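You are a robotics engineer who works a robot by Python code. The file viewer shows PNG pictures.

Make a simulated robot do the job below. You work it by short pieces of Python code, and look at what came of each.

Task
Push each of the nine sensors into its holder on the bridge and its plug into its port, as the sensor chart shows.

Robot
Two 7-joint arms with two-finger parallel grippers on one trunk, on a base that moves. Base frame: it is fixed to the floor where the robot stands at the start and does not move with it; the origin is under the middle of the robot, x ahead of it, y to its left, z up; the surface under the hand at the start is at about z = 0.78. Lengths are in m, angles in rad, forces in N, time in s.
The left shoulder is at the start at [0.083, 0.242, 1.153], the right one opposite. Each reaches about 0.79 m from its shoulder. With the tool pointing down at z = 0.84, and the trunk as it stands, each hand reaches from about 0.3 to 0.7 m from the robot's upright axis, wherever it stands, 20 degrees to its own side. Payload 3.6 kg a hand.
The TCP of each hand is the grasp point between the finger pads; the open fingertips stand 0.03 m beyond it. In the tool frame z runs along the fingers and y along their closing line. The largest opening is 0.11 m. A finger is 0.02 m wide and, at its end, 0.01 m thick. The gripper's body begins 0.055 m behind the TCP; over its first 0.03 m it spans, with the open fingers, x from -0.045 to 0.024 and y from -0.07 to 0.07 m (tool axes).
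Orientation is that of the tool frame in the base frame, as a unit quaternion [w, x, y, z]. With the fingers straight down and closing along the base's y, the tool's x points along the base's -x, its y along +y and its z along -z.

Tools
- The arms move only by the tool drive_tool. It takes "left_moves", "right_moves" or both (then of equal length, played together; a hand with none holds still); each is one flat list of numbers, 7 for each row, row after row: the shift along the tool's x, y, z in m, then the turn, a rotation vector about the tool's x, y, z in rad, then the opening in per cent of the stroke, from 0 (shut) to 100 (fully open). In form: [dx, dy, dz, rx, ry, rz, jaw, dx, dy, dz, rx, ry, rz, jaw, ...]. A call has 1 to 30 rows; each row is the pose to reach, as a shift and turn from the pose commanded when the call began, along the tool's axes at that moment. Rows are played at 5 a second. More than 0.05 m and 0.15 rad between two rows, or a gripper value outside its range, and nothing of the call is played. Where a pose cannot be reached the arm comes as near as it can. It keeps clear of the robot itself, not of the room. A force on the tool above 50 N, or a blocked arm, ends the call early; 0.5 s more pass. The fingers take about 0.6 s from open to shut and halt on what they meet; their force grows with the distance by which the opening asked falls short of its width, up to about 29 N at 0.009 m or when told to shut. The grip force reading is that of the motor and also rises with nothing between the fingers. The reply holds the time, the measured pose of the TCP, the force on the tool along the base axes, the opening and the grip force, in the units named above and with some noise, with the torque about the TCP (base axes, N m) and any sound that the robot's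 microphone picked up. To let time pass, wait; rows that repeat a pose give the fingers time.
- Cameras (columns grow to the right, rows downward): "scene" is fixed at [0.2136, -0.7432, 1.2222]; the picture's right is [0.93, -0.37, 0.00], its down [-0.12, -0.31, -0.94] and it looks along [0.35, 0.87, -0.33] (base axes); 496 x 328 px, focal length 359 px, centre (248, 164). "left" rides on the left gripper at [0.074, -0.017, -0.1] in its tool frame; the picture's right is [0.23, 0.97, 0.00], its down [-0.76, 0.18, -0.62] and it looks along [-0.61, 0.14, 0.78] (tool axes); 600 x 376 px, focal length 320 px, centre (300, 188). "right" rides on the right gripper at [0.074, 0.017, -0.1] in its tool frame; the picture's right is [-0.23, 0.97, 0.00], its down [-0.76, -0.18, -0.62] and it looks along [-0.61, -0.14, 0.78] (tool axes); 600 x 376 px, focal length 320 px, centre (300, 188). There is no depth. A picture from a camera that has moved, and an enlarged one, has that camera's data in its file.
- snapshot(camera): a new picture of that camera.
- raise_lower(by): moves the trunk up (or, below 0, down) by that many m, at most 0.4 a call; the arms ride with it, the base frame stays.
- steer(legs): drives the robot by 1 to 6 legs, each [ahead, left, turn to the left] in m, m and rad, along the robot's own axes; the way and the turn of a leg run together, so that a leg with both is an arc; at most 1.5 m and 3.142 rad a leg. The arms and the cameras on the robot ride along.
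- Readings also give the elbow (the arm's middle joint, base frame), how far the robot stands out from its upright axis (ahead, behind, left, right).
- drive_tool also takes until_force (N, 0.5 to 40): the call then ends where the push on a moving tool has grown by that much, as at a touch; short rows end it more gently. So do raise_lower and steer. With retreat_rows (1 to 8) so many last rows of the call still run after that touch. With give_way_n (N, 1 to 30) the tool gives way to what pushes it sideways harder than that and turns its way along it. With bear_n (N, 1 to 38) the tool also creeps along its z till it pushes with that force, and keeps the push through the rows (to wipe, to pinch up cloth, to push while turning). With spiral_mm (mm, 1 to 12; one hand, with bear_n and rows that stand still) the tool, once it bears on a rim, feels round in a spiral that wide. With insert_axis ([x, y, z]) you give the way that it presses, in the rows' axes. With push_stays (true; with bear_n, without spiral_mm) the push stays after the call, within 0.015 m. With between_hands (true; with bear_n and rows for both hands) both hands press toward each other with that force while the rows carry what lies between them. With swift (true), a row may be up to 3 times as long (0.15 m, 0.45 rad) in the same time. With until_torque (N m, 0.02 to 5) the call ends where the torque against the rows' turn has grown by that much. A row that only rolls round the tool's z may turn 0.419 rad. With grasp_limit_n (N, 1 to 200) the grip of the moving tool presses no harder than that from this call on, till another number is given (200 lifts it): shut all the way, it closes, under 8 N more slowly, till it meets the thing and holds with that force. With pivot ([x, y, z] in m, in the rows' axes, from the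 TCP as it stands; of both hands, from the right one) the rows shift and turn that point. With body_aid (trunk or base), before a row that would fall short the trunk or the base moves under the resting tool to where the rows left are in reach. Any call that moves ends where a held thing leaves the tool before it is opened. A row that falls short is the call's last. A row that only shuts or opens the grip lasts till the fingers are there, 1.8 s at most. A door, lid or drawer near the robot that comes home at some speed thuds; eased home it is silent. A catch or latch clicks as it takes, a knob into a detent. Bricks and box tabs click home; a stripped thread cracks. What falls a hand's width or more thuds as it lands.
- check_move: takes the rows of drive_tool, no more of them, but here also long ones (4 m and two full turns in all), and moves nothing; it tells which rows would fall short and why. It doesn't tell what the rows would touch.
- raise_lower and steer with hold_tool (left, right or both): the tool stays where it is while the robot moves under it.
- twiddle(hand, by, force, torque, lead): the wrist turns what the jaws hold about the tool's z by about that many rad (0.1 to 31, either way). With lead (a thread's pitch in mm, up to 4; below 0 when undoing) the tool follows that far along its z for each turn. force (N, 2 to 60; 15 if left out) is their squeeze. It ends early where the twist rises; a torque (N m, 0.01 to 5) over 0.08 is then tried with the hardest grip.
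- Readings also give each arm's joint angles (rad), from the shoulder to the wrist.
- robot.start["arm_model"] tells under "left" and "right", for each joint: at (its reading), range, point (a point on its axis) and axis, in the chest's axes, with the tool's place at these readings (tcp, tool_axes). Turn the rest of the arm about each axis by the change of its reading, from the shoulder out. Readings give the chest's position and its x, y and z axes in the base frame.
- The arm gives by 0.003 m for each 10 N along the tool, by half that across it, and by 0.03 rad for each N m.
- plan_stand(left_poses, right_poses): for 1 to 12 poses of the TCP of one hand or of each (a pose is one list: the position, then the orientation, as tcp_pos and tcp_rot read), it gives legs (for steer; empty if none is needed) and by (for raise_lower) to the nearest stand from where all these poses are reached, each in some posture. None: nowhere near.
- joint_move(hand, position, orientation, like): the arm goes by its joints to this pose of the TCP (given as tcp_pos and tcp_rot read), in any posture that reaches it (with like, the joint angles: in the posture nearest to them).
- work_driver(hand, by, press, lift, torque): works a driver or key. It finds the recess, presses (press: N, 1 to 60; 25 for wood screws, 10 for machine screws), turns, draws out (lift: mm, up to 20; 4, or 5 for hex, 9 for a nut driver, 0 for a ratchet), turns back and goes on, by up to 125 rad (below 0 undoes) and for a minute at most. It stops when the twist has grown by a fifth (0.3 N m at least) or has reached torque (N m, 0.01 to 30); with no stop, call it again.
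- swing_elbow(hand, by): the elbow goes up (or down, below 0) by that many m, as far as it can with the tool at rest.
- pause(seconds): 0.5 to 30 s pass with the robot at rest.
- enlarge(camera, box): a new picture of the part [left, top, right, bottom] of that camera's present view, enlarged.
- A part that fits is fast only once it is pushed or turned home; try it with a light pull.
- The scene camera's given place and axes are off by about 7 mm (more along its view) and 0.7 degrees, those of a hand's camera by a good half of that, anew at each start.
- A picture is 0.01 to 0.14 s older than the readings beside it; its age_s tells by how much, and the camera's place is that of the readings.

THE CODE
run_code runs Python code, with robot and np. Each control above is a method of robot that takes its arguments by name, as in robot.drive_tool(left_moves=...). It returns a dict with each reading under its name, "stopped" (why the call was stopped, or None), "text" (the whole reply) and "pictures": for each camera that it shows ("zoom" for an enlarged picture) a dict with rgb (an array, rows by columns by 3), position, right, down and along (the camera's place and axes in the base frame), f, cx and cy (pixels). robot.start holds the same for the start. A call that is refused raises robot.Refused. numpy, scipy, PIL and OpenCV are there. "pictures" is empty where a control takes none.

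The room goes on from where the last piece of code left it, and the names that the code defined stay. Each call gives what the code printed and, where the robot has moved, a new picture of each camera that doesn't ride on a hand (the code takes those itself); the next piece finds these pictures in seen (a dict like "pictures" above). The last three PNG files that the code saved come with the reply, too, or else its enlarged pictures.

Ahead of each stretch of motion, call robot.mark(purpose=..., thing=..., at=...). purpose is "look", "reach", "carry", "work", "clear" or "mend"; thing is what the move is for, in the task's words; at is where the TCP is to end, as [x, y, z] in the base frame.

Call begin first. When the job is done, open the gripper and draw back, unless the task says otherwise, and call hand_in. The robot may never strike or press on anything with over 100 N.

Request:
begin()

```text
The code runs in /workdir/runs/start0.
time_s: 0.0
left_tcp_pos: [0.3866, 0.2635, 1.1373]
left_tcp_rot: [0.0, -0.001, 1.0, 0.0]
left_ft_force: [-0.7, -0.4, 0.4]
left_ft_torque: [-0.02, -0.02, 0.0]
left_width: 0.1103
left_finger_force: 0.0
left_joint angles: [2.314, 1.049, -1.625, 2.098, 2.859, -2.262, 1.913]
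left_elbow: [0.2364, 0.4977, 1.2491]
right_tcp_pos: [0.4485, -0.1742, 1.1087]
right_tcp_rot: [0.001, 0.0, 1.0, 0.001]
right_ft_force: [0.0, 0.2, -0.6]
right_ft_torque: [0.0, 0.0, -0.04]
right_width: 0.11
right_finger_force: 0.0
right_joint angles: [2.21, 0.724, -1.676, 1.892, -1.859, 2.033, -2.655]
right_elbow: [0.3138, -0.4246, 1.2635]
trunk travel left (down, up): [-0.269, 0.494]
robot x, y, heading: [0.0016, -0.0027, 0.004]
stands out: [0.504, 0.275, 0.563, 0.491]
chest position: [0.0642, -0.0023, 1.1553]
chest axes: [[0.9842, 0.0, -0.1768], [0.0, 1.0, 0.0], [0.1768, 0.0, 0.9842]]
at 0 s; pictures: scene
```

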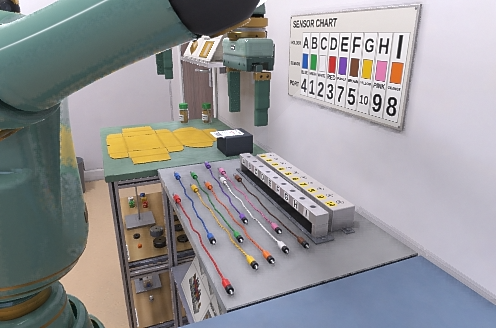

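```python
import numpy as np, cv2
from PIL import Image
print(robot.start.keys())
for k,v in robot.start.items():
    if k not in('pictures','text'): print(k, v)
def save(p,name,scale=1):
    im=Image.fromarray(np.asarray(p['rgb']).astype(np.uint8))
    if scale!=1: im=im.resize((int(im.width*scale),int(im.height*scale)),Image.LANCZOS)
    im.save(name)
r=robot.enlarge(camera='scene',box=[280,0,430,135]); print(r['pictures'].keys()); chart=r['pictures']['zoom']; save(chart,'chart.png'); print({k:v for k,v in chart.items() if k!='rgb'}, chart['rgb'].shape)
L0=robot.snapshot(camera='left')['pictures']['left']; save(L0,'l.png',2)
R0=robot.snapshot(camera='right')['pictures']['right']; save(R0,'r.png',2)
print({k:v for k,v in L0.items() if k!='rgb'})
print({k:v for k,v in R0.items() if k!='rgb'})
```

```text
dict_keys(['stopped', 'text', 'time_s', 'left_tcp_pos', 'left_tcp_rot', 'left_ft_force', 'left_ft_torque', 'left_width', 'left_finger_force', 'left_joint angles', 'left_elbow', 'right_tcp_pos', 'right_tcp_rot', 'right_ft_force', 'right_ft_torque', 'right_width', 'right_finger_force', 'right_joint angles', 'right_elbow', 'trunk travel left (down, up)', 'robot x, y, heading', 'stands out', 'chest position', 'chest axes', 'pictures', 'arm_model'])
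stopped None
time_s 0.0
left_tcp_pos [0.3866, 0.2635, 1.1373]
left_tcp_rot [0.0, -0.001, 1.0, 0.0]
left_ft_force [-0.7, -0.4, 0.4]
left_ft_torque [-0.02, -0.02, 0.0]
left_width 0.1103
left_finger_force 0.0
left_joint angles [2.314, 1.049, -1.625, 2.098, 2.859, -2.262, 1.913]
left_elbow [0.2364, 0.4977, 1.2491]
right_tcp_pos [0.4485, -0.1742, 1.1087]
right_tcp_rot [0.001, 0.0, 1.0, 0.001]
right_ft_force [0.0, 0.2, -0.6]
right_ft_torque [0.0, 0.0, -0.04]
right_width 0.11
right_finger_force 0.0
right_joint angles [2.21, 0.724, -1.676, 1.892, -1.859, 2.033, -2.655]
right_elbow [0.3138, -0.4246, 1.2635]
trunk travel left (down, up) [-0.269, 0.494]
robot x, y, heading [0.0016, -0.0027, 0.004]
stands out [0.504, 0.275, 0.563, 0.491]
chest position [0.0642, -0.0023, 1.1553]
chest axes [[0.9842, 0.0, -0.1768], [0.0, 1.0, 0.0], [0.1768, 0.0, 0.9842]]
arm_model {'left': {'at': [2.315, 1.04964, -1.62403, 2.09754, 2.85867, -2.26282, 1.91323], 'range': [[-1.15192, 2.96706], [-0.40143, 2.56563], [-2.56563, 2.56563], [0.03491, 2.51327], [-2.86234, 2.86234], [-2.86234, 2.86234], [-3.00197, 3.00197]], 'point': [[0.0193, 0.1736, 0.0002], [0.0193, 0.2417, 0.0002], [0.0536, 0.3228, 0.0318], [0.1532, 0.4977, 0.1215], [0.2089, 0.4325, 0.166], [0.2868, 0.2629, 0.2255], [0.2965, 0.2629, 0.1714]], 'axis': [[0.0, -1.0, 0.0], [-0.6778, 0.0, 0.7353], [-0.3661, -0.8672, -0.3376], [0.6429, 0.0265, -0.7655], [-0.3976, 0.8658, -0.3039], [-0.8917, 0.2902, 0.3474], [-0.1774, 0.0003, 0.9841]], 'slides': [False, False, False, False, False, False, False], 'tcp': [0.3205, 0.2629, 0.0386], 'tool_axes': [[-0.9842, -0.0009, -0.1774], [-0.0009, 1.0, -0.0005], [0.1774, -0.0003, -0.9841]]}, 'right': {'at': [2.21028, 0.72361, -1.67552, 1.89194, -1.85895, 2.03348, -2.65499], 'range': [[-1.15192, 2.96706], [-0.40143,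 2.56563], [-2.56563, 2.56563], [0.03491, 2.51327], [-2.86234, 2.86234], [-2.86234, 2.86234], [-3.00197, 3.00197]], 'point': [[0.0193, -0.1737, 0.0002], [0.0193, -0.2418, 0.0002], [0.0756, -0.3037, 0.0421], [0.2241, -0.4266, 0.1488], [0.2803, -0.3536, 0.1781], [0.3529, -0.1742, 0.2079], [0.3627, -0.1742, 0.1538]], 'axis': [[0.0, -1.0, 0.0], [0.5971, 0.0, -0.8021], [0.6011, -0.6621, 0.4475], [-0.5383, 0.0783, 0.8391], [0.3707, 0.9162, 0.1523], [-0.3105, 0.7653, -0.5639], [0.1766, 0.0, -0.9843]], 'slides': [False, False, False, False, False, False, False], 'tcp': [0.3865, -0.1742, 0.0209], 'tool_axes': [[-0.9843, -0.0003, -0.1766], [-0.0002, 1.0, -0.0001], [0.1766, 0.0, -0.9843]]}}
dict_keys(['zoom'])
{'position': array([ 0.2136, -0.7432,  1.2222]), 'right': array([ 0.9276, -0.3736,  0.    ]), 'down': array([-0.125 , -0.3102, -0.9424]), 'along': array([ 0.3521,  0.8742, -0.3345]), 'f': 872.7, 'cx': -12.0, 'cy': 398.5, 'age_s': 0.071} (328, 496, 3)
{'position': array([0.3122, 0.2458, 1.2366]), 'right': array([-2.291e-01,  9.734e-01, -1.000e-04]), 'down': array([0.7606, 0.1792, 0.624 ]), 'along': array([ 0.6075,  0.1429, -0.7814]), 'f': 320.0, 'cx': 300.0, 'cy': 188.0, 'age_s': 0.046}
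{'position': array([ 0.3757, -0.1571,  1.2067]), 'right': array([0.2266, 0.974 , 0.    ]), 'down': array([ 0.7623, -0.1773,  0.6224]), 'along': array([ 0.6062, -0.141 , -0.7826]), 'f': 320.0, 'cx': 300.0, 'cy': 188.0, 'age_s': 0.02}
at 0 s; pictures: chart.png, l.png, r.png
```

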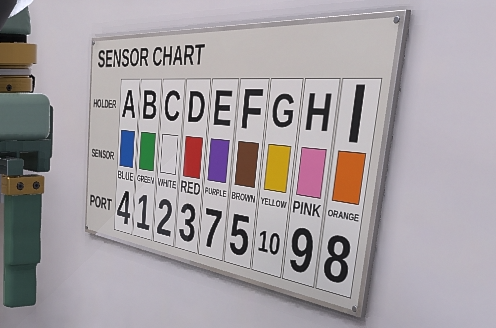

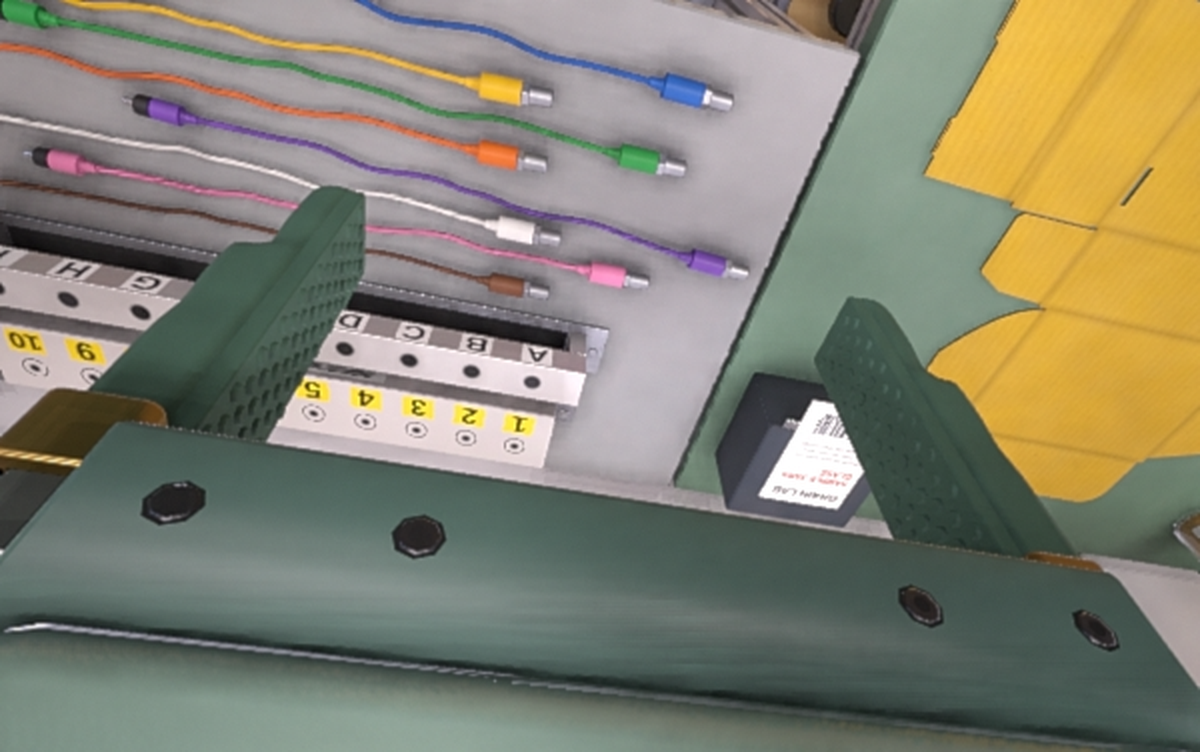

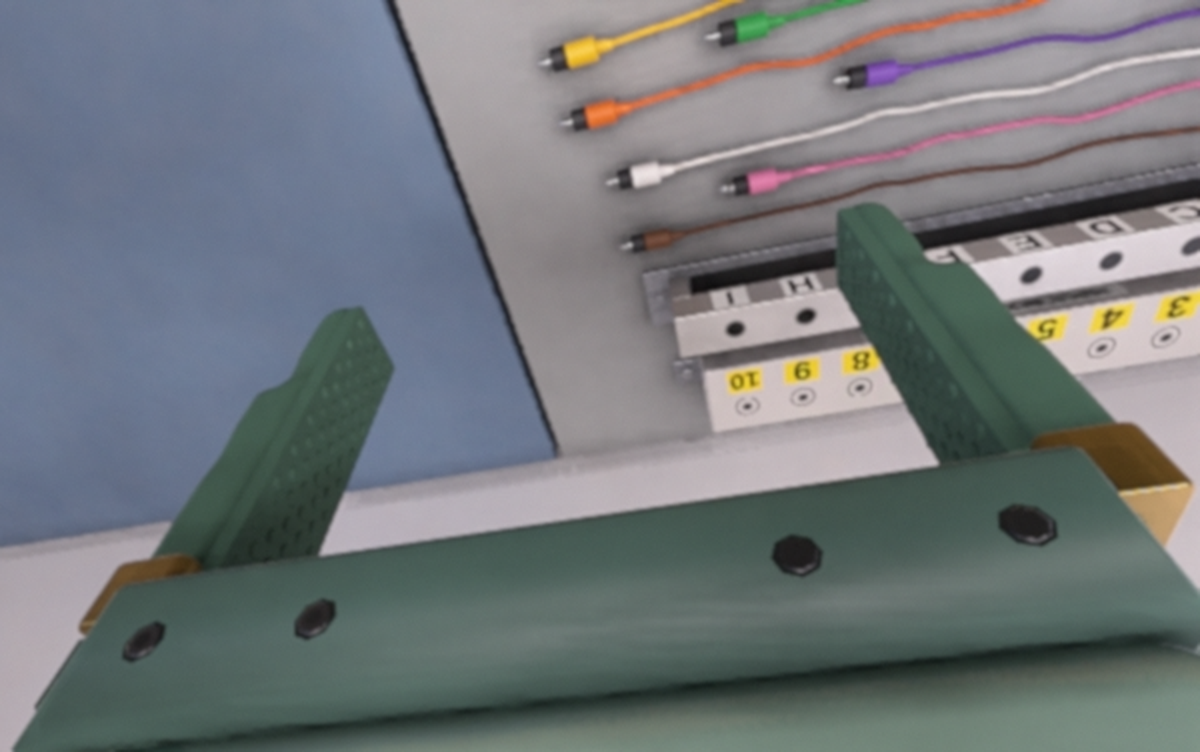

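```python
def zoom(cam,box,name=None,scale=2):
    p=robot.enlarge(camera=cam,box=box)['pictures']['zoom']
    if name: save(p,name,scale)
    return p
z1=zoom('scene',[155,145,355,305],'z1.png',2.5)
z2=zoom('scene',[260,170,370,255],'z2.png',2.5)
z3=zoom('scene',[205,225,325,305],'z3.png',2.5)
for z in (z1,z2,z3): print({k:v for k,v in z.items() if k!='rgb'}, z['rgb'].shape)
```

```text
{'position': array([ 0.2136, -0.7432,  1.2222]), 'right': array([ 0.9276, -0.3736,  0.    ]), 'down': array([-0.125 , -0.3102, -0.9424]), 'along': array([ 0.3521,  0.8742, -0.3345]), 'f': 736.4, 'cx': 233.7, 'cy': 38.9, 'age_s': 0.071} (328, 496, 3)
{'position': array([ 0.2136, -0.7432,  1.2222]), 'right': array([ 0.9276, -0.3736,  0.    ]), 'down': array([-0.125 , -0.3102, -0.9424]), 'along': array([ 0.3521,  0.8742, -0.3345]), 'f': 1386.1, 'cx': -10.5, 'cy': -23.2, 'age_s': 0.071} (328, 496, 3)
{'position': array([ 0.2136, -0.7432,  1.2222]), 'right': array([ 0.9276, -0.3736,  0.    ]), 'down': array([-0.125 , -0.3102, -0.9424]), 'along': array([ 0.3521,  0.8742, -0.3345]), 'f': 1472.7, 'cx': 178.3, 'cy': -250.1, 'age_s': 0.071} (328, 496, 3)
at 0 s; pictures: z1.png, z2.png, z3.png
```

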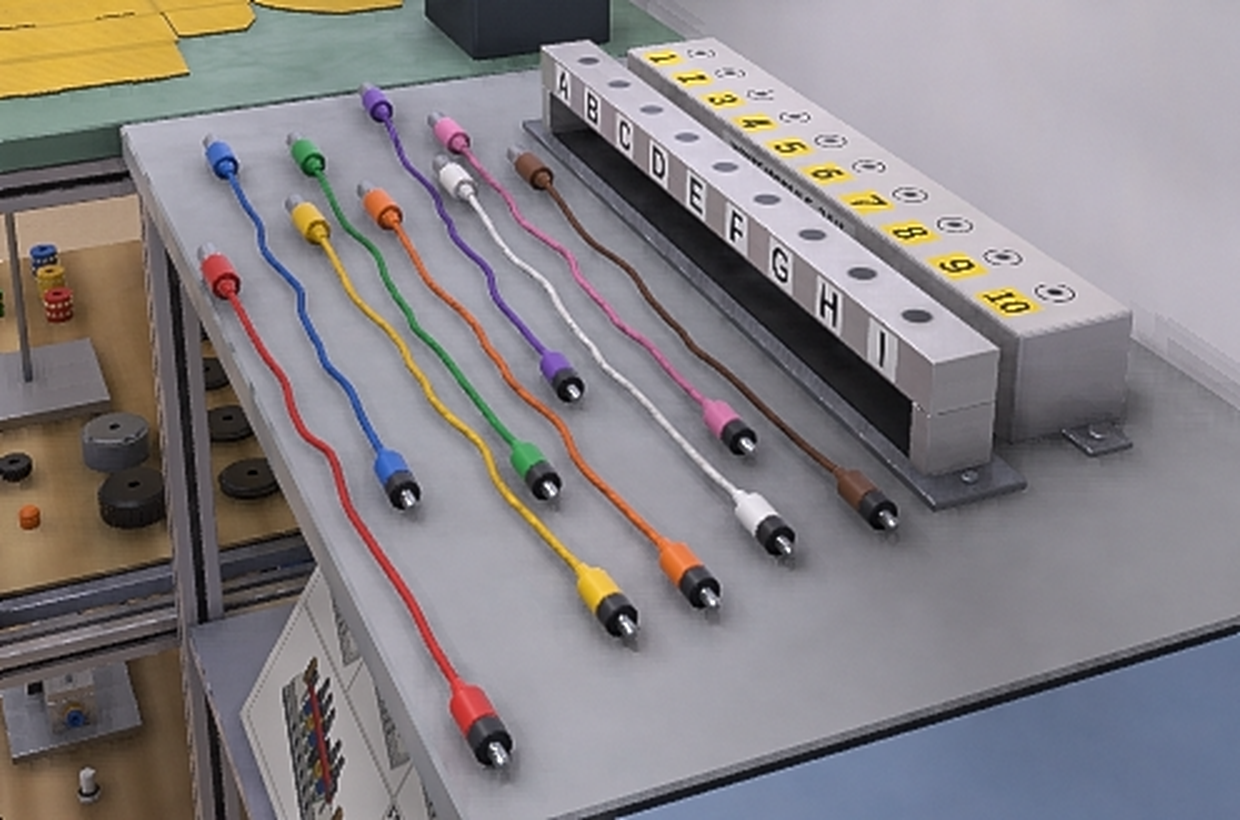

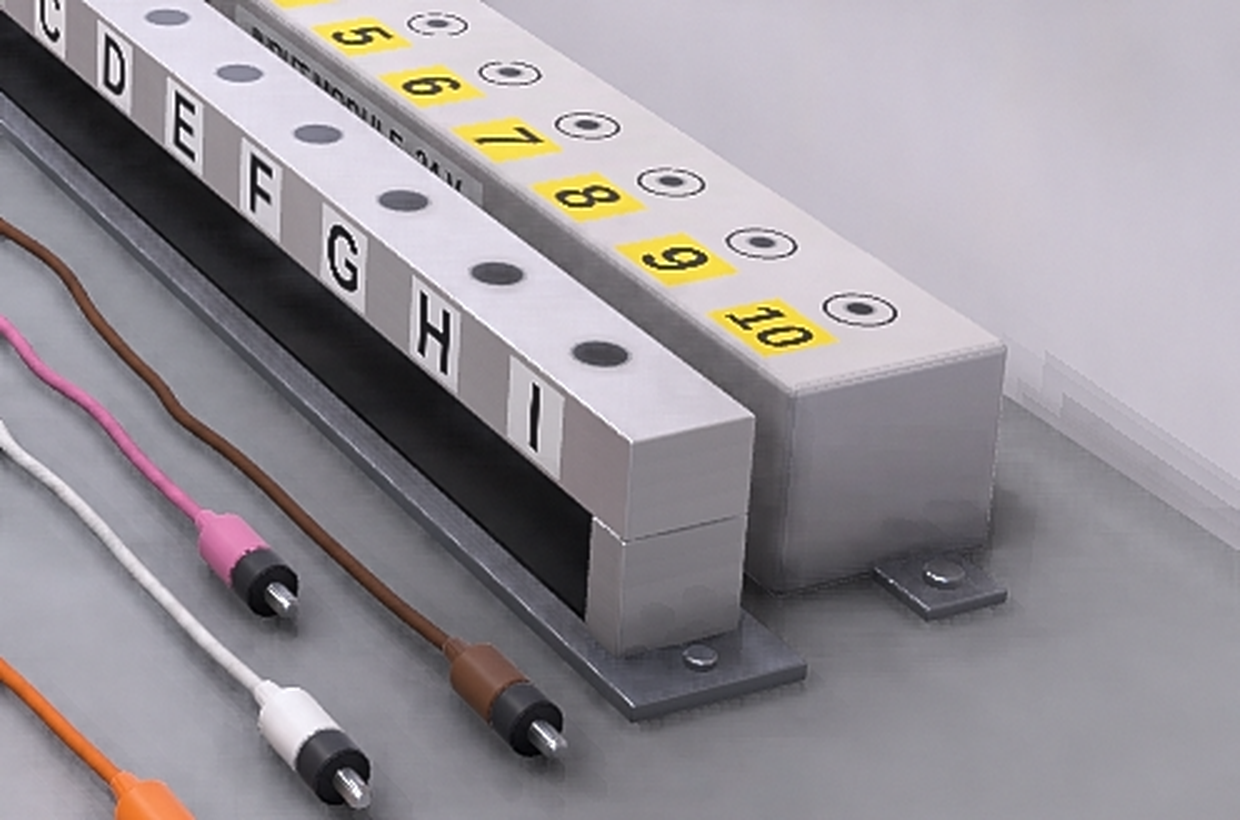

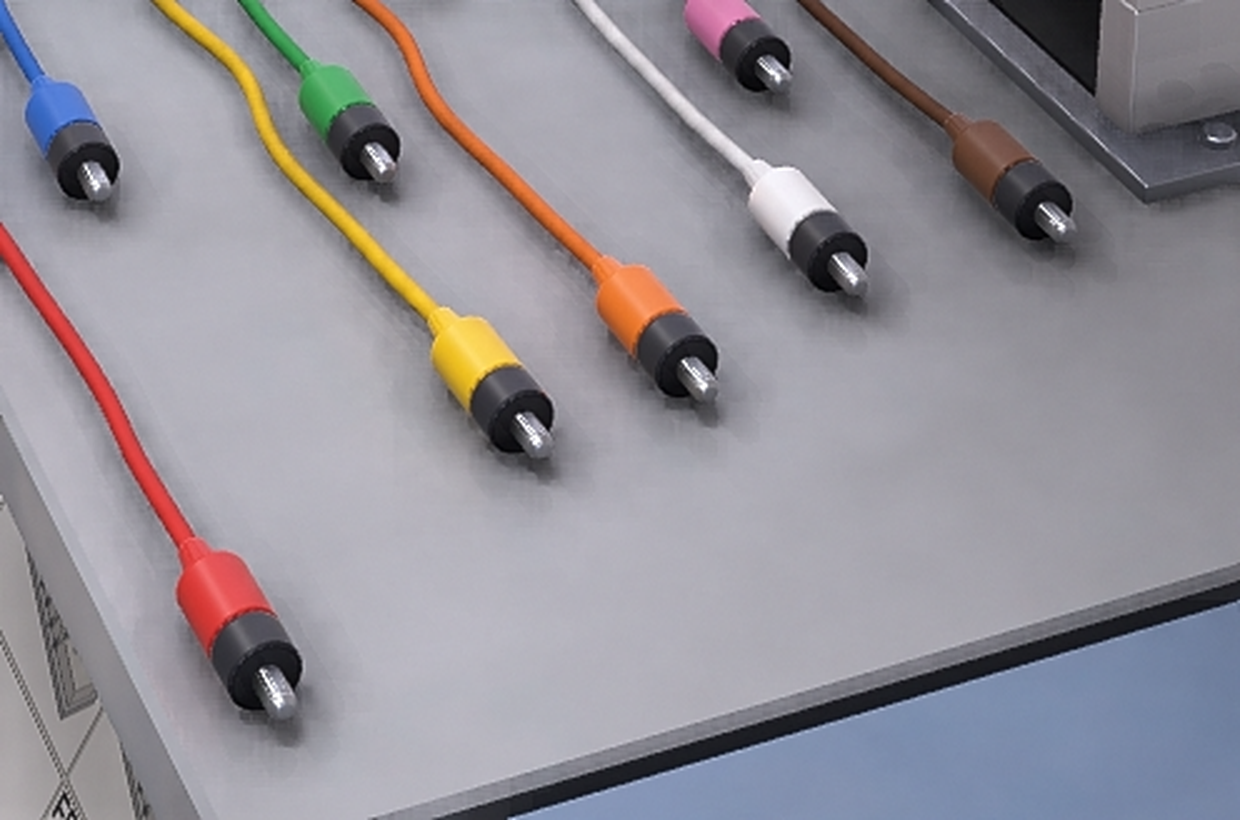

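```python
zl1=zoom('left',[210,20,390,160],'z1.png',2)
zl2=zoom('left',[130,140,330,250],'z2.png',2)
zr1=zoom('right',[250,0,470,140],'z3.png',2)
for z in (zl1,zl2,zr1): print({k:v for k,v in z.items() if k!='rgb'}, z['rgb'].shape)
```

```text
{'position': array([0.3122, 0.2458, 1.2366]), 'right': array([-2.291e-01,  9.734e-01, -1.000e-04]), 'down': array([0.7606, 0.1792, 0.624 ]), 'along': array([ 0.6075,  0.1429, -0.7814]), 'f': 859.4, 'cx': 300.0, 'cy': 451.2, 'age_s': 0.046} (376, 600, 3)
{'position': array([0.3122, 0.2458, 1.2366]), 'right': array([-2.291e-01,  9.734e-01, -1.000e-04]), 'down': array([0.7606, 0.1792, 0.624 ]), 'along': array([ 0.6075,  0.1429, -0.7814]), 'f': 960.0, 'cx': 510.0, 'cy': 167.0, 'age_s': 0.046} (376, 600, 3)
{'position': array([ 0.3757, -0.1571,  1.2067]), 'right': array([0.2266, 0.974 , 0.    ]), 'down': array([ 0.7623, -0.1773,  0.6224]), 'along': array([ 0.6062, -0.141 , -0.7826]), 'f': 859.4, 'cx': 138.9, 'cy': 504.9, 'age_s': 0.02} (376, 600, 3)
at 0 s; pictures: z1.png, z2.png, z3.png
```

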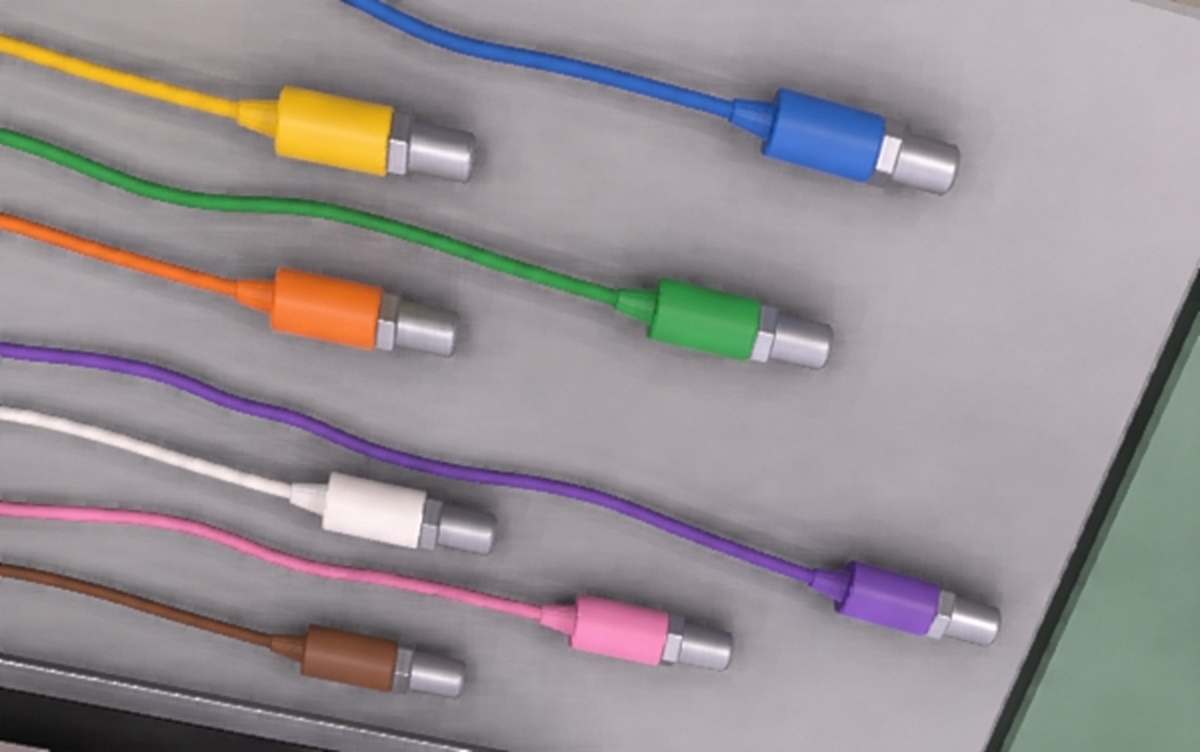

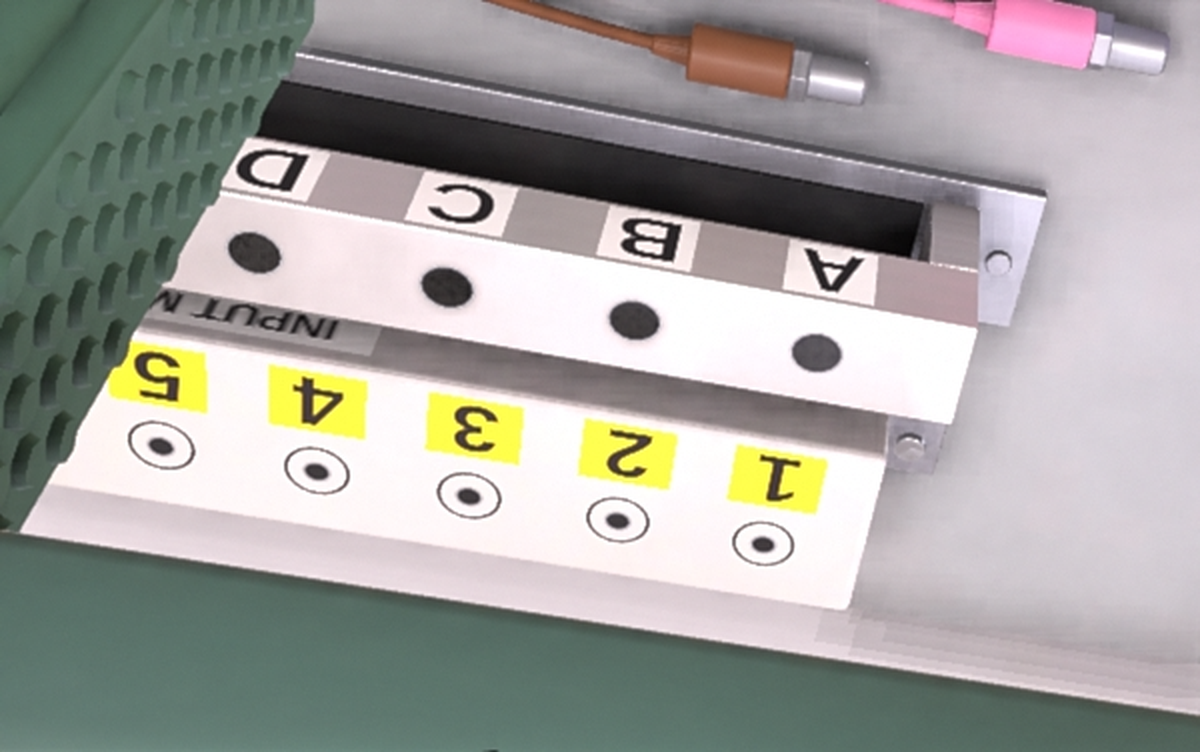

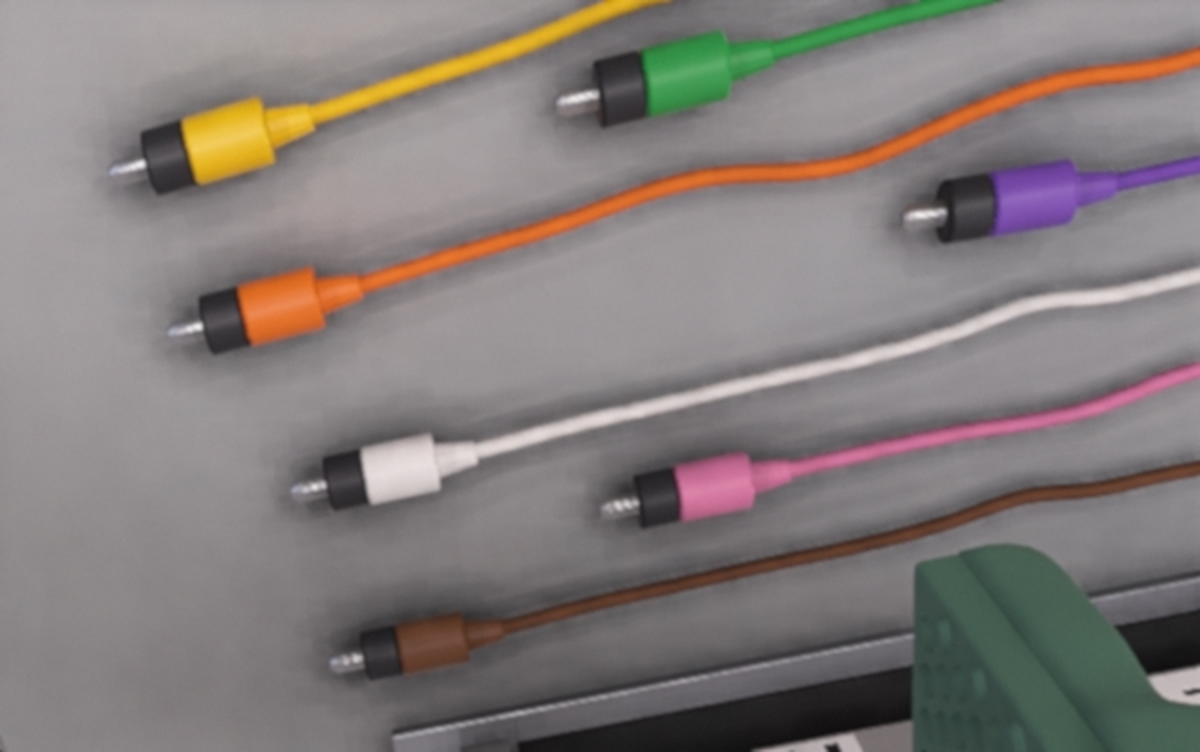

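```python
from scipy.spatial.transform import Rotation as Rot
from scipy.optimize import least_squares
def ray(p,u,v):
    d=p['along']+p['right']*(u-p['cx'])/p['f']+p['down']*(v-p['cy'])/p['f']
    return d/np.linalg.norm(d)
def onz(p,u,v,z):
    d=ray(p,u,v); t=(z-p['position'][2])/d[2]; return p['position']+t*d
def proj(p,X):
    d=np.asarray(X)-p['position']; w=d@p['along']
    return np.stack([p['cx']+p['f']*(d@p['right'])/w, p['cy']+p['f']*(d@p['down'])/w],-1)
def tri(obs):
    A=np.zeros((3,3));b=np.zeros(3)
    for p,u,v in obs:
        d=ray(p,u,v);M=np.eye(3)-np.outer(d,d);A+=M;b+=M@p['position']
    X=np.linalg.solve(A,b)
    return X,[np.round(np.linalg.norm(np.cross(X-p['position'],ray(p,u,v)))*1000,1) for p,u,v in obs]
np.set_printoptions(precision=4,suppress=True,linewidth=160)
S0=robot.start['pictures']['scene']
# rough
Lh={'A':(532,382),'B':(471,371),'C':(409,360),'D':(346,348),'G':(140,311),'H':(68,299)}
Rh={'I':(735,329),'H':(806,316),'E':(1031,274),'D':(1111,260)}
Sh={'A':(588,61),'B':(618,84),'C':(651,109),'D':(687,137),'E':(725,167),'F':(767,199),'G':(812,235),'H':(862,273),'I':(917,316)}
for k in Sh:
    o=[(z1,Sh[k][0]/2.5,Sh[k][1]/2.5)]
    if k in Lh:o.append((L0,Lh[k][0]/2,Lh[k][1]/2))
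    if k in Rh:o.append((R0,Rh[k][0]/2,Rh[k][1]/2))
    if len(o)>1: print(k,*tri(o))
Lp={1:(514,446),2:(466,438),3:(416,430),4:(366,421),5:(313,413),10:(35,368)}
Rp={10:(747,406),9:(803,397),8:(860,387),4:(1102,348),3:(1165,337)}
Sp={1:(701,53),2:(730,73),3:(762,94),4:(794,117),5:(830,141),6:(868,166),7:(910,195),8:(954,224),9:(1002,257),10:(1054,292)}
for k in Sp:
    o=[(z1,Sp[k][0]/2.5,Sp[k][1]/2.5)]
    if k in Lp:o.append((L0,Lp[k][0]/2,Lp[k][1]/2))
    if k in Rp:o.append((R0,Rp[k][0]/2,Rp[k][1]/2))
    if len(o)>1: print(k,*tri(o))
Ls={'blue':(683,91),'green':(639,160),'purple':(708,263),'pink':(607,275),'white':(516,230),'brown':(507,285),'orange':(498,155),'yellow':(500,89)}
Ss={'blue':(222,157),'green':(309,155),'purple':(377,103),'pink':(451,134),'white':(457,178),'brown':(532,170),'orange':(381,207),'yellow':(310,221),'red':(221,274)}
for k in Ls: print(k,*tri([(z1,Ss[k][0]/2.5,Ss[k][1]/2.5),(L0,Ls[k][0]/2,Ls[k][1]/2)]))
Rq={'yellow':(581,51),'green':(752,26),'orange':(600,114),'purple':(881,73),'white':(646,174),'pink':(763,181),'brown':(658,239)}
Sq={'yellow':(600,592),'green':(529,462),'orange':(682,564),'purple':(557,367),'white':(756,512),'pink':(722,418),'brown':(858,489),'blue':(393,468),'red':(474,710)}
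for k in Rq: print('plug',k,*tri([(z1,Sq[k][0]/2.5,Sq[k][1]/2.5),(R0,Rq[k][0]/2,Rq[k][1]/2)]))
```

```text
A [0.6226 0.2658 0.8598] [np.float64(0.1), np.float64(0.1)]
B [0.6232 0.2195 0.8593] [np.float64(0.1), np.float64(0.1)]
C [0.6243 0.1736 0.8584] [np.float64(0.3), np.float64(0.3)]
D [0.63   0.1204 0.8525] [np.float64(8.9), np.float64(5.8), np.float64(12.0)]
E [0.614  0.0489 0.8718] [np.float64(3.2), np.float64(3.2)]
G [ 0.6273 -0.0144  0.8549] [np.float64(0.8), np.float64(0.8)]
H [ 0.6295 -0.069   0.8536] [np.float64(5.9), np.float64(5.8), np.float64(8.8)]
I [ 0.6208 -0.1248  0.8643] [np.float64(1.7), np.float64(1.7)]
1 [0.6983 0.2627 0.8561] [np.float64(0.8), np.float64(0.8)]
2 [0.6992 0.2227 0.8551] [np.float64(0.8), np.float64(0.8)]
3 [0.7051 0.1752 0.8499] [np.float64(9.2), np.float64(5.9), np.float64(12.9)]
4 [0.7049 0.1344 0.8497] [np.float64(8.8), np.float64(6.0), np.float64(12.4)]
5 [0.7011 0.0999 0.8534] [np.float64(0.8), np.float64(0.8)]
8 [ 0.6897 -0.0456  0.8645] [np.float64(1.0), np.float64(1.0)]
9 [ 0.6915 -0.0839  0.8628] [np.float64(1.0), np.float64(1.0)]
10 [ 0.7045 -0.1133  0.8503] [np.float64(5.3), np.float64(6.0), np.float64(8.6)]
blue [0.4053 0.3226 0.8078] [np.float64(3.6), np.float64(3.6)]
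green [0.4552 0.3073 0.8074] [np.float64(2.6), np.float64(2.6)]
purple [0.5182 0.3777 0.8097] [np.float64(1.9), np.float64(1.9)]
pink [0.5464 0.3068 0.8084] [np.float64(1.6), np.float64(1.6)]
white [0.5261 0.234  0.8083] [np.float64(1.1), np.float64(1.1)]
brown [0.574  0.2341 0.8065] [np.float64(1.3), np.float64(1.3)]
orange [0.4744 0.2141 0.806 ] [np.float64(2.4), np.float64(2.4)]
yellow [0.4319 0.2098 0.8058] [np.float64(2.9), np.float64(2.9)]
plug yellow [ 0.4492 -0.1852  0.8059] [np.float64(4.1), np.float64(4.1)]
plug green [ 0.4566 -0.0896  0.8088] [np.float64(5.2), np.float64(5.2)]
plug orange [ 0.4848 -0.1824  0.8081] [np.float64(3.8), np.float64(3.8)]
plug purple [ 0.4961 -0.021   0.8136] [np.float64(5.3), np.float64(5.3)]
plug white [ 0.5269 -0.1624  0.8101] [np.float64(3.4), np.float64(3.4)]
plug pink [ 0.5466 -0.0912  0.8126] [np.float64(3.9), np.float64(3.9)]
plug brown [ 0.5735 -0.1629  0.8104] [np.float64(2.6), np.float64(2.6)]
at 0 s; pictures: none, as the robot has not moved
```

```python
def tobase(z,p,u,v):
    # zoom pixel -> base picture pixel
    return np.array([p['cx']+(u-z['cx'])*p['f']/z['f'], p['cy']+(v-z['cy'])*p['f']/z['f']])
def tozoom(z,p,u,v):
    return np.array([z['cx']+(u-p['cx'])*z['f']/p['f'], z['cy']+(v-p['cy'])*z['f']/p['f']])
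def zoomat(cam,u,v,k=6):
    W,H=(496,328) if cam=='scene' else (600,376)
    w,h=W/k,H/k
    l=min(max(u-w/2,0),W-w); t=min(max(v-h/2,0),H-h)
    return robot.enlarge(camera=cam,box=[l,t,l+w,t+h])['pictures']['zoom']
def darkblob(z,u,v,rad):
    g=z['rgb'].astype(float).mean(2)
    H,W=g.shape
    x0,x1,y0,y1=int(max(u-rad,0)),int(min(u+rad+1,W)),int(max(v-rad,0)),int(min(v+rad+1,H))
    s=cv2.GaussianBlur(g,(0,0),1.0)[y0:y1,x0:x1]
    hi=np.percentile(s,75)
    yy,xx=np.mgrid[y0:y1,x0:x1]
    near=(xx-u)**2+(yy-v)**2<(rad*0.45)**2
    lo=s[near].min(); i=np.argmin(np.where(near,s,999))
    m=(s<(hi+lo)/2).astype(np.uint8)
    n,lab=cv2.connectedComponents(m); mm=lab==lab.flat[i]
    cu,cv_=xx[mm].mean()+0.5,yy[mm].mean()+0.5
    C=np.cov(np.stack([xx[mm],yy[mm]])); ev=np.sqrt(np.linalg.eigvalsh(C))*4
    return cu,cv_,ev
feat={'scene':{},'left':{},'right':{}}
base={'scene':S0,'left':L0,'right':R0}
tiles=[]
def grab(cam,key,u,v,rad):
    z=zoomat(cam,u,v); uz,vz=tozoom(z,base[cam],u,v)
    cu,cv_,ev=darkblob(z,uz,vz,rad)
    feat[cam][key]=tobase(z,base[cam],cu,cv_)
    im=z['rgb'].copy(); cv2.circle(im,(int(cu),int(cv_)),2,(255,0,0),-1)
    im=cv2.copyMakeBorder(im,50,50,50,50,cv2.BORDER_CONSTANT)
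    tiles.append(im[int(cv_):int(cv_)+100,int(cu):int(cu)+100])
    print(cam,key,feat[cam][key].round(2),(ev*base[cam]['f']/z['f']).round(2))
for k,(u,v) in Sh.items(): grab('scene',k,*tobase(z1,S0,u/2.5,v/2.5),24)
for k,(u,v) in Sp.items(): grab('scene',k,*tobase(z1,S0,u/2.5,v/2.5),12)
for k,(u,v) in Lh.items(): grab('left',k,u/2,v/2,42)
for k,(u,v) in Lp.items(): grab('left',k,u/2,v/2,22)
for k,(u,v) in Rh.items(): grab('right',k,u/2,v/2,42)
for k,(u,v) in Rp.items(): grab('right',k,u/2,v/2,22)
while len(tiles)%10: tiles.append(np.zeros((100,100,3),np.uint8))
Image.fromarray(np.vstack([np.hstack(tiles[i:i+10]) for i in range(0,len(tiles),10)])).save('t.png')
```

```text
scene A [248.9  156.87] [1.24 4.  ]
scene B [254.78 161.48] [1.47 4.1 ]
scene C [261.19 166.41] [1.53 4.4 ]
scene D [268.1  171.81] [1.64 4.61]
scene E [275.57 177.62] [1.77 4.88]
scene F [283.71 183.92] [1.93 5.07]
scene G [292.57 190.84] [2.07 5.3 ]
scene H [302.31 198.4 ] [2.33 5.57]
scene I [313.01 206.72] [2.56 5.87]
scene 1 [270.76 155.35] [0.69 1.98]
scene 2 [276.49 159.23] [0.7  2.04]
scene 3 [282.64 163.36] [0.72 2.14]
scene 4 [289.15 167.76] [0.83 2.07]
scene 5 [296.11 172.46] [0.87 2.13]
scene 6 [303.58 177.5 ] [0.89 2.3 ]
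scene 7 [311.63 182.94] [0.91 2.56]
scene 8 [320.28 188.77] [1.01 2.51]
scene 9 [329.72 195.15] [1.03 2.7 ]
scene 10 [339.88 202.02] [1.23 2.9 ]
left A [266.1 191.2] [6.36 8.32]
left B [235.74 185.79] [6.43 8.57]
left C [204.52 180.24] [6.47 8.83]
left D [172.41 174.48] [6.43 9.14]
left G [ 70.28 156.25] [ 6.4  10.64]
left H [ 34.13 149.81] [ 6.38 11.29]
left 1 [257.21 223.13] [2.65 3.84]
left 2 [232.94 219.18] [2.68 3.89]
left 3 [208.17 215.12] [2.74 4.07]
left 4 [182.8  210.98] [2.8  4.12]
left 5 [156.85 206.76] [2.73 4.26]
left 10 [ 17.6  184.03] [2.74 5.2 ]
right I [367.69 164.56] [7.58 9.68]
right H [403.06 158.15] [ 7.56 10.09]
right E [515.66 137.75] [ 7.51 11.96]
right D [555.55 130.5 ] [ 7.42 12.66]
right 10 [373.77 203.25] [3.11 4.34]
right 9 [401.56 198.7 ] [3.14 4.51]
right 8 [430.03 194.  ] [3.13 4.66]
right 4 [550.89 174.12] [3.06 5.53]
right 3 [582.99 168.83] [3.04 5.76]
at 0 s; pictures: t.png
```

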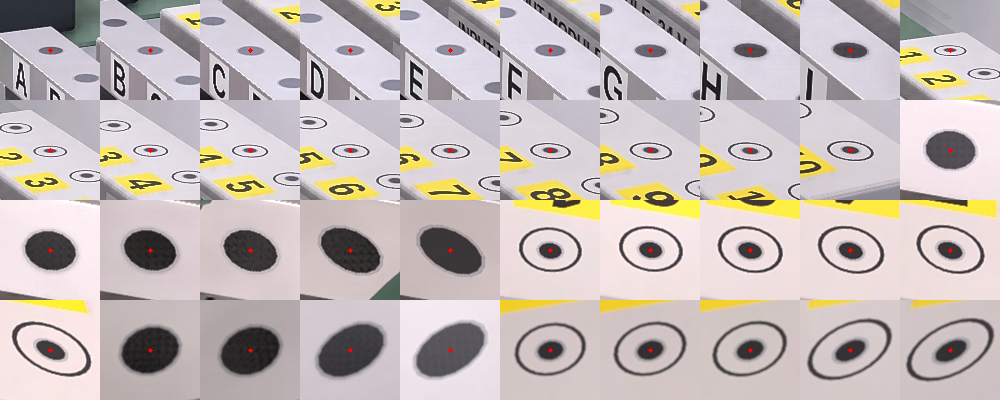

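```python
for i in range(3):
    r=robot.snapshot(camera='right'); p=r['pictures']['right']
    print(r.keys() if i==0 else '', r.get('right_tcp_pos'), r.get('right_tcp_rot'), p['position'], p['along'], r.get('time_s'))
print(r['text'])
a=zoom('left',[20,80,200,230],'z1.png',2); b=zoom('left',[390,135,560,290],'z2.png',2)
c=zoom('scene',[215,30,285,135],'z3.png',2.5)
```

```text
dict_keys(['stopped', 'text', 'taken', 'pictures']) None None [ 0.3757 -0.1571  1.2067] [ 0.6062 -0.141  -0.7826] None
 None None [ 0.3757 -0.1571  1.2067] [ 0.6062 -0.141  -0.7826] None
 None None [ 0.3757 -0.1571  1.2067] [ 0.6062 -0.141  -0.7826] None
taken
at 0 s; pictures: z1.png, z2.png, z3.png
```

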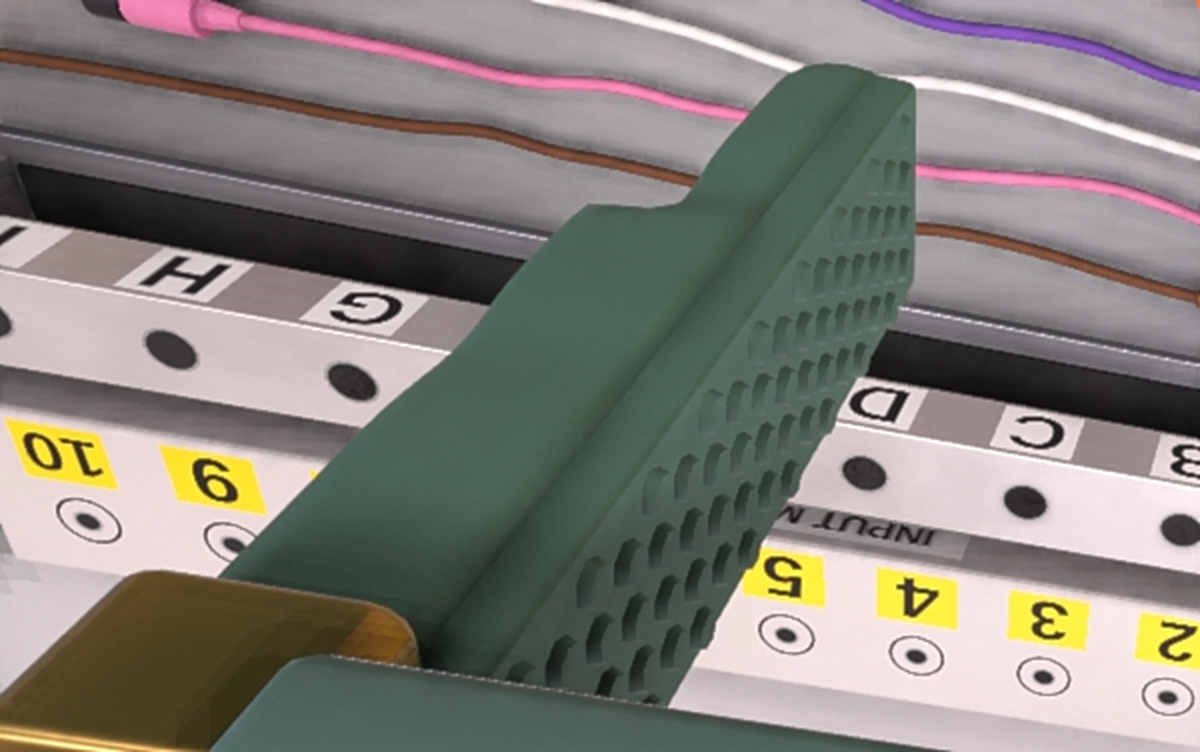

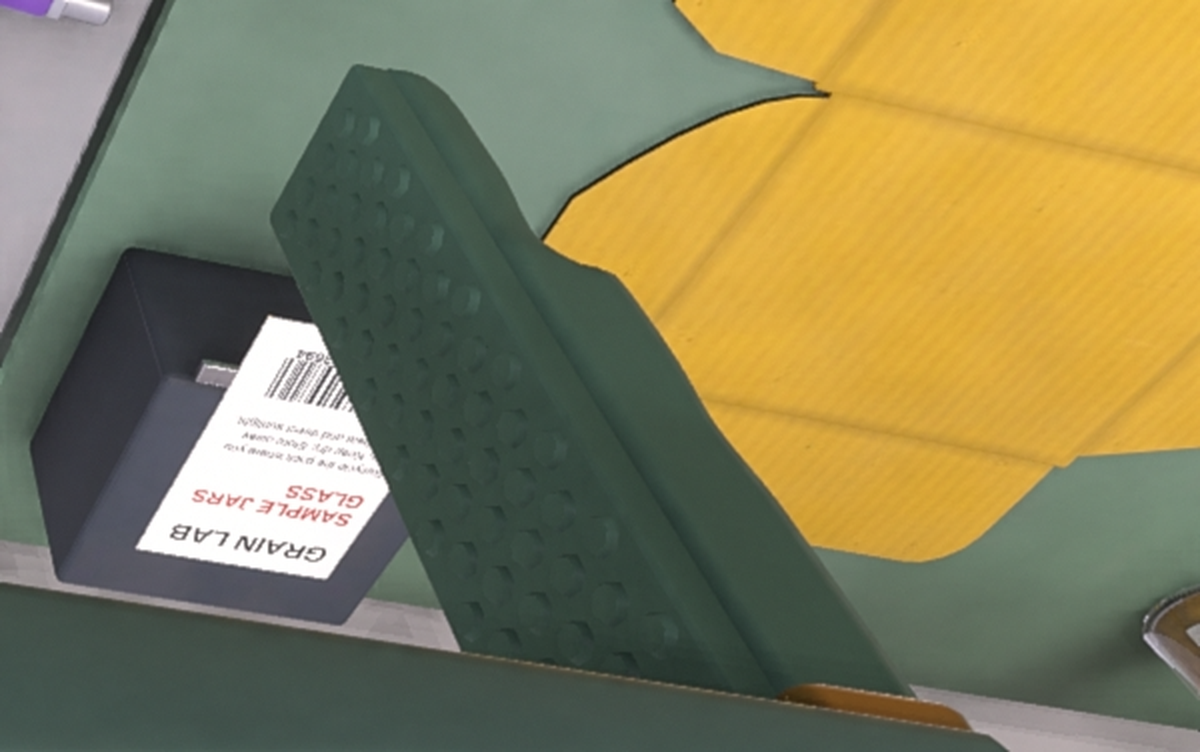

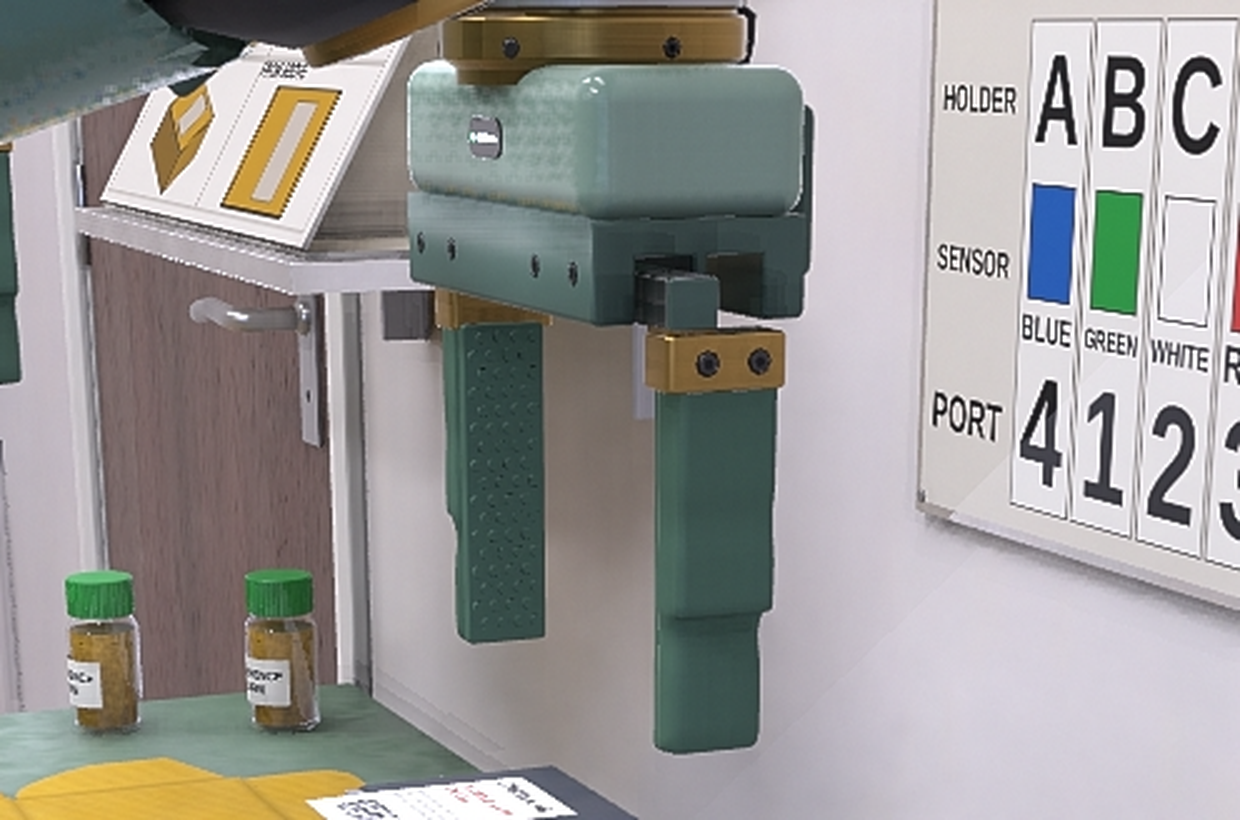

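```python
def q2R(q): return Rot.from_quat([q[1],q[2],q[3],q[0]]).as_matrix()
def R2q(R):
    q=Rot.from_matrix(R).as_quat(); return [q[3],q[0],q[1],q[2]]
st=robot.start
for h,P in (('left',L0),('right',R0)):
    Rt=q2R(st[h+'_tcp_rot']); t=np.array(st[h+'_tcp_pos'])
    print(h, Rt.T@(P['position']-t), Rt.T@P['right'],Rt.T@P['down'],Rt.T@P['along'])
Rt=q2R(st['left_tcp_rot']); t=np.array(st['left_tcp_pos'])
for z,y in((a,-0.055),(b,0.055)):
    for x in (0.01,-0.01): print(x,y,proj(z,t+Rt@[x,y,0.03])*2)
print(proj(c,R0['position'])*2.5)
Rt=q2R(st['right_tcp_rot']); t=np.array(st['right_tcp_pos'])
for y in(-0.055,0.055):
    for x in (0.01,-0.01): print('scene',x,y,proj(c,t+Rt@[x,y,0.03])*2.5)
ar=zoom('right',[40,135,220,290],'z1.png',2); br=zoom('right',[400,85,570,240],'z2.png',2)
for z,y in((ar,-0.055),(br,0.055)):
    for x in (0.01,-0.01): print(x,y,proj(z,t+Rt@[x,y,0.03])*2)
d=zoom('scene',[140,0,290,110],'z3.png',2.5)
print(proj(d,R0['position'])*2.5,proj(d,L0['position'])*2.5)
```

```text
left [ 0.0744 -0.0176 -0.0993] [0.2272 0.9739 0.0001] [-0.761   0.1777 -0.624 ] [-0.6078  0.1417  0.7814]
right [ 0.0726  0.0173 -0.0981] [-0.2266  0.974   0.0024] [-0.7635 -0.1761 -0.6212] [-0.6046 -0.1426  0.7835]
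0.01 -0.055 [896.3711  85.8629]
-0.01 -0.055 [897.0388 289.5515]
0.01 0.055 [329.116   63.6375]
-0.01 0.055 [242.5348 223.3968]
[269.5906 131.3317]
scene 0.01 -0.055 [685.3535 792.4381]
scene -0.01 -0.055 [773.5445 783.3009]
scene 0.01 0.055 [502.4368 685.5758]
scene -0.01 0.055 [580.0528 678.8351]
0.01 -0.055 [840.2647  58.0047]
-0.01 -0.055 [928.0743 220.6037]
0.01 0.055 [343.141   50.7711]
-0.01 0.055 [341.7498 251.805 ]
[546.3124 348.9266] [ 33.6853 226.5707]
at 0 s; pictures: z1.png, z2.png, z3.png
```

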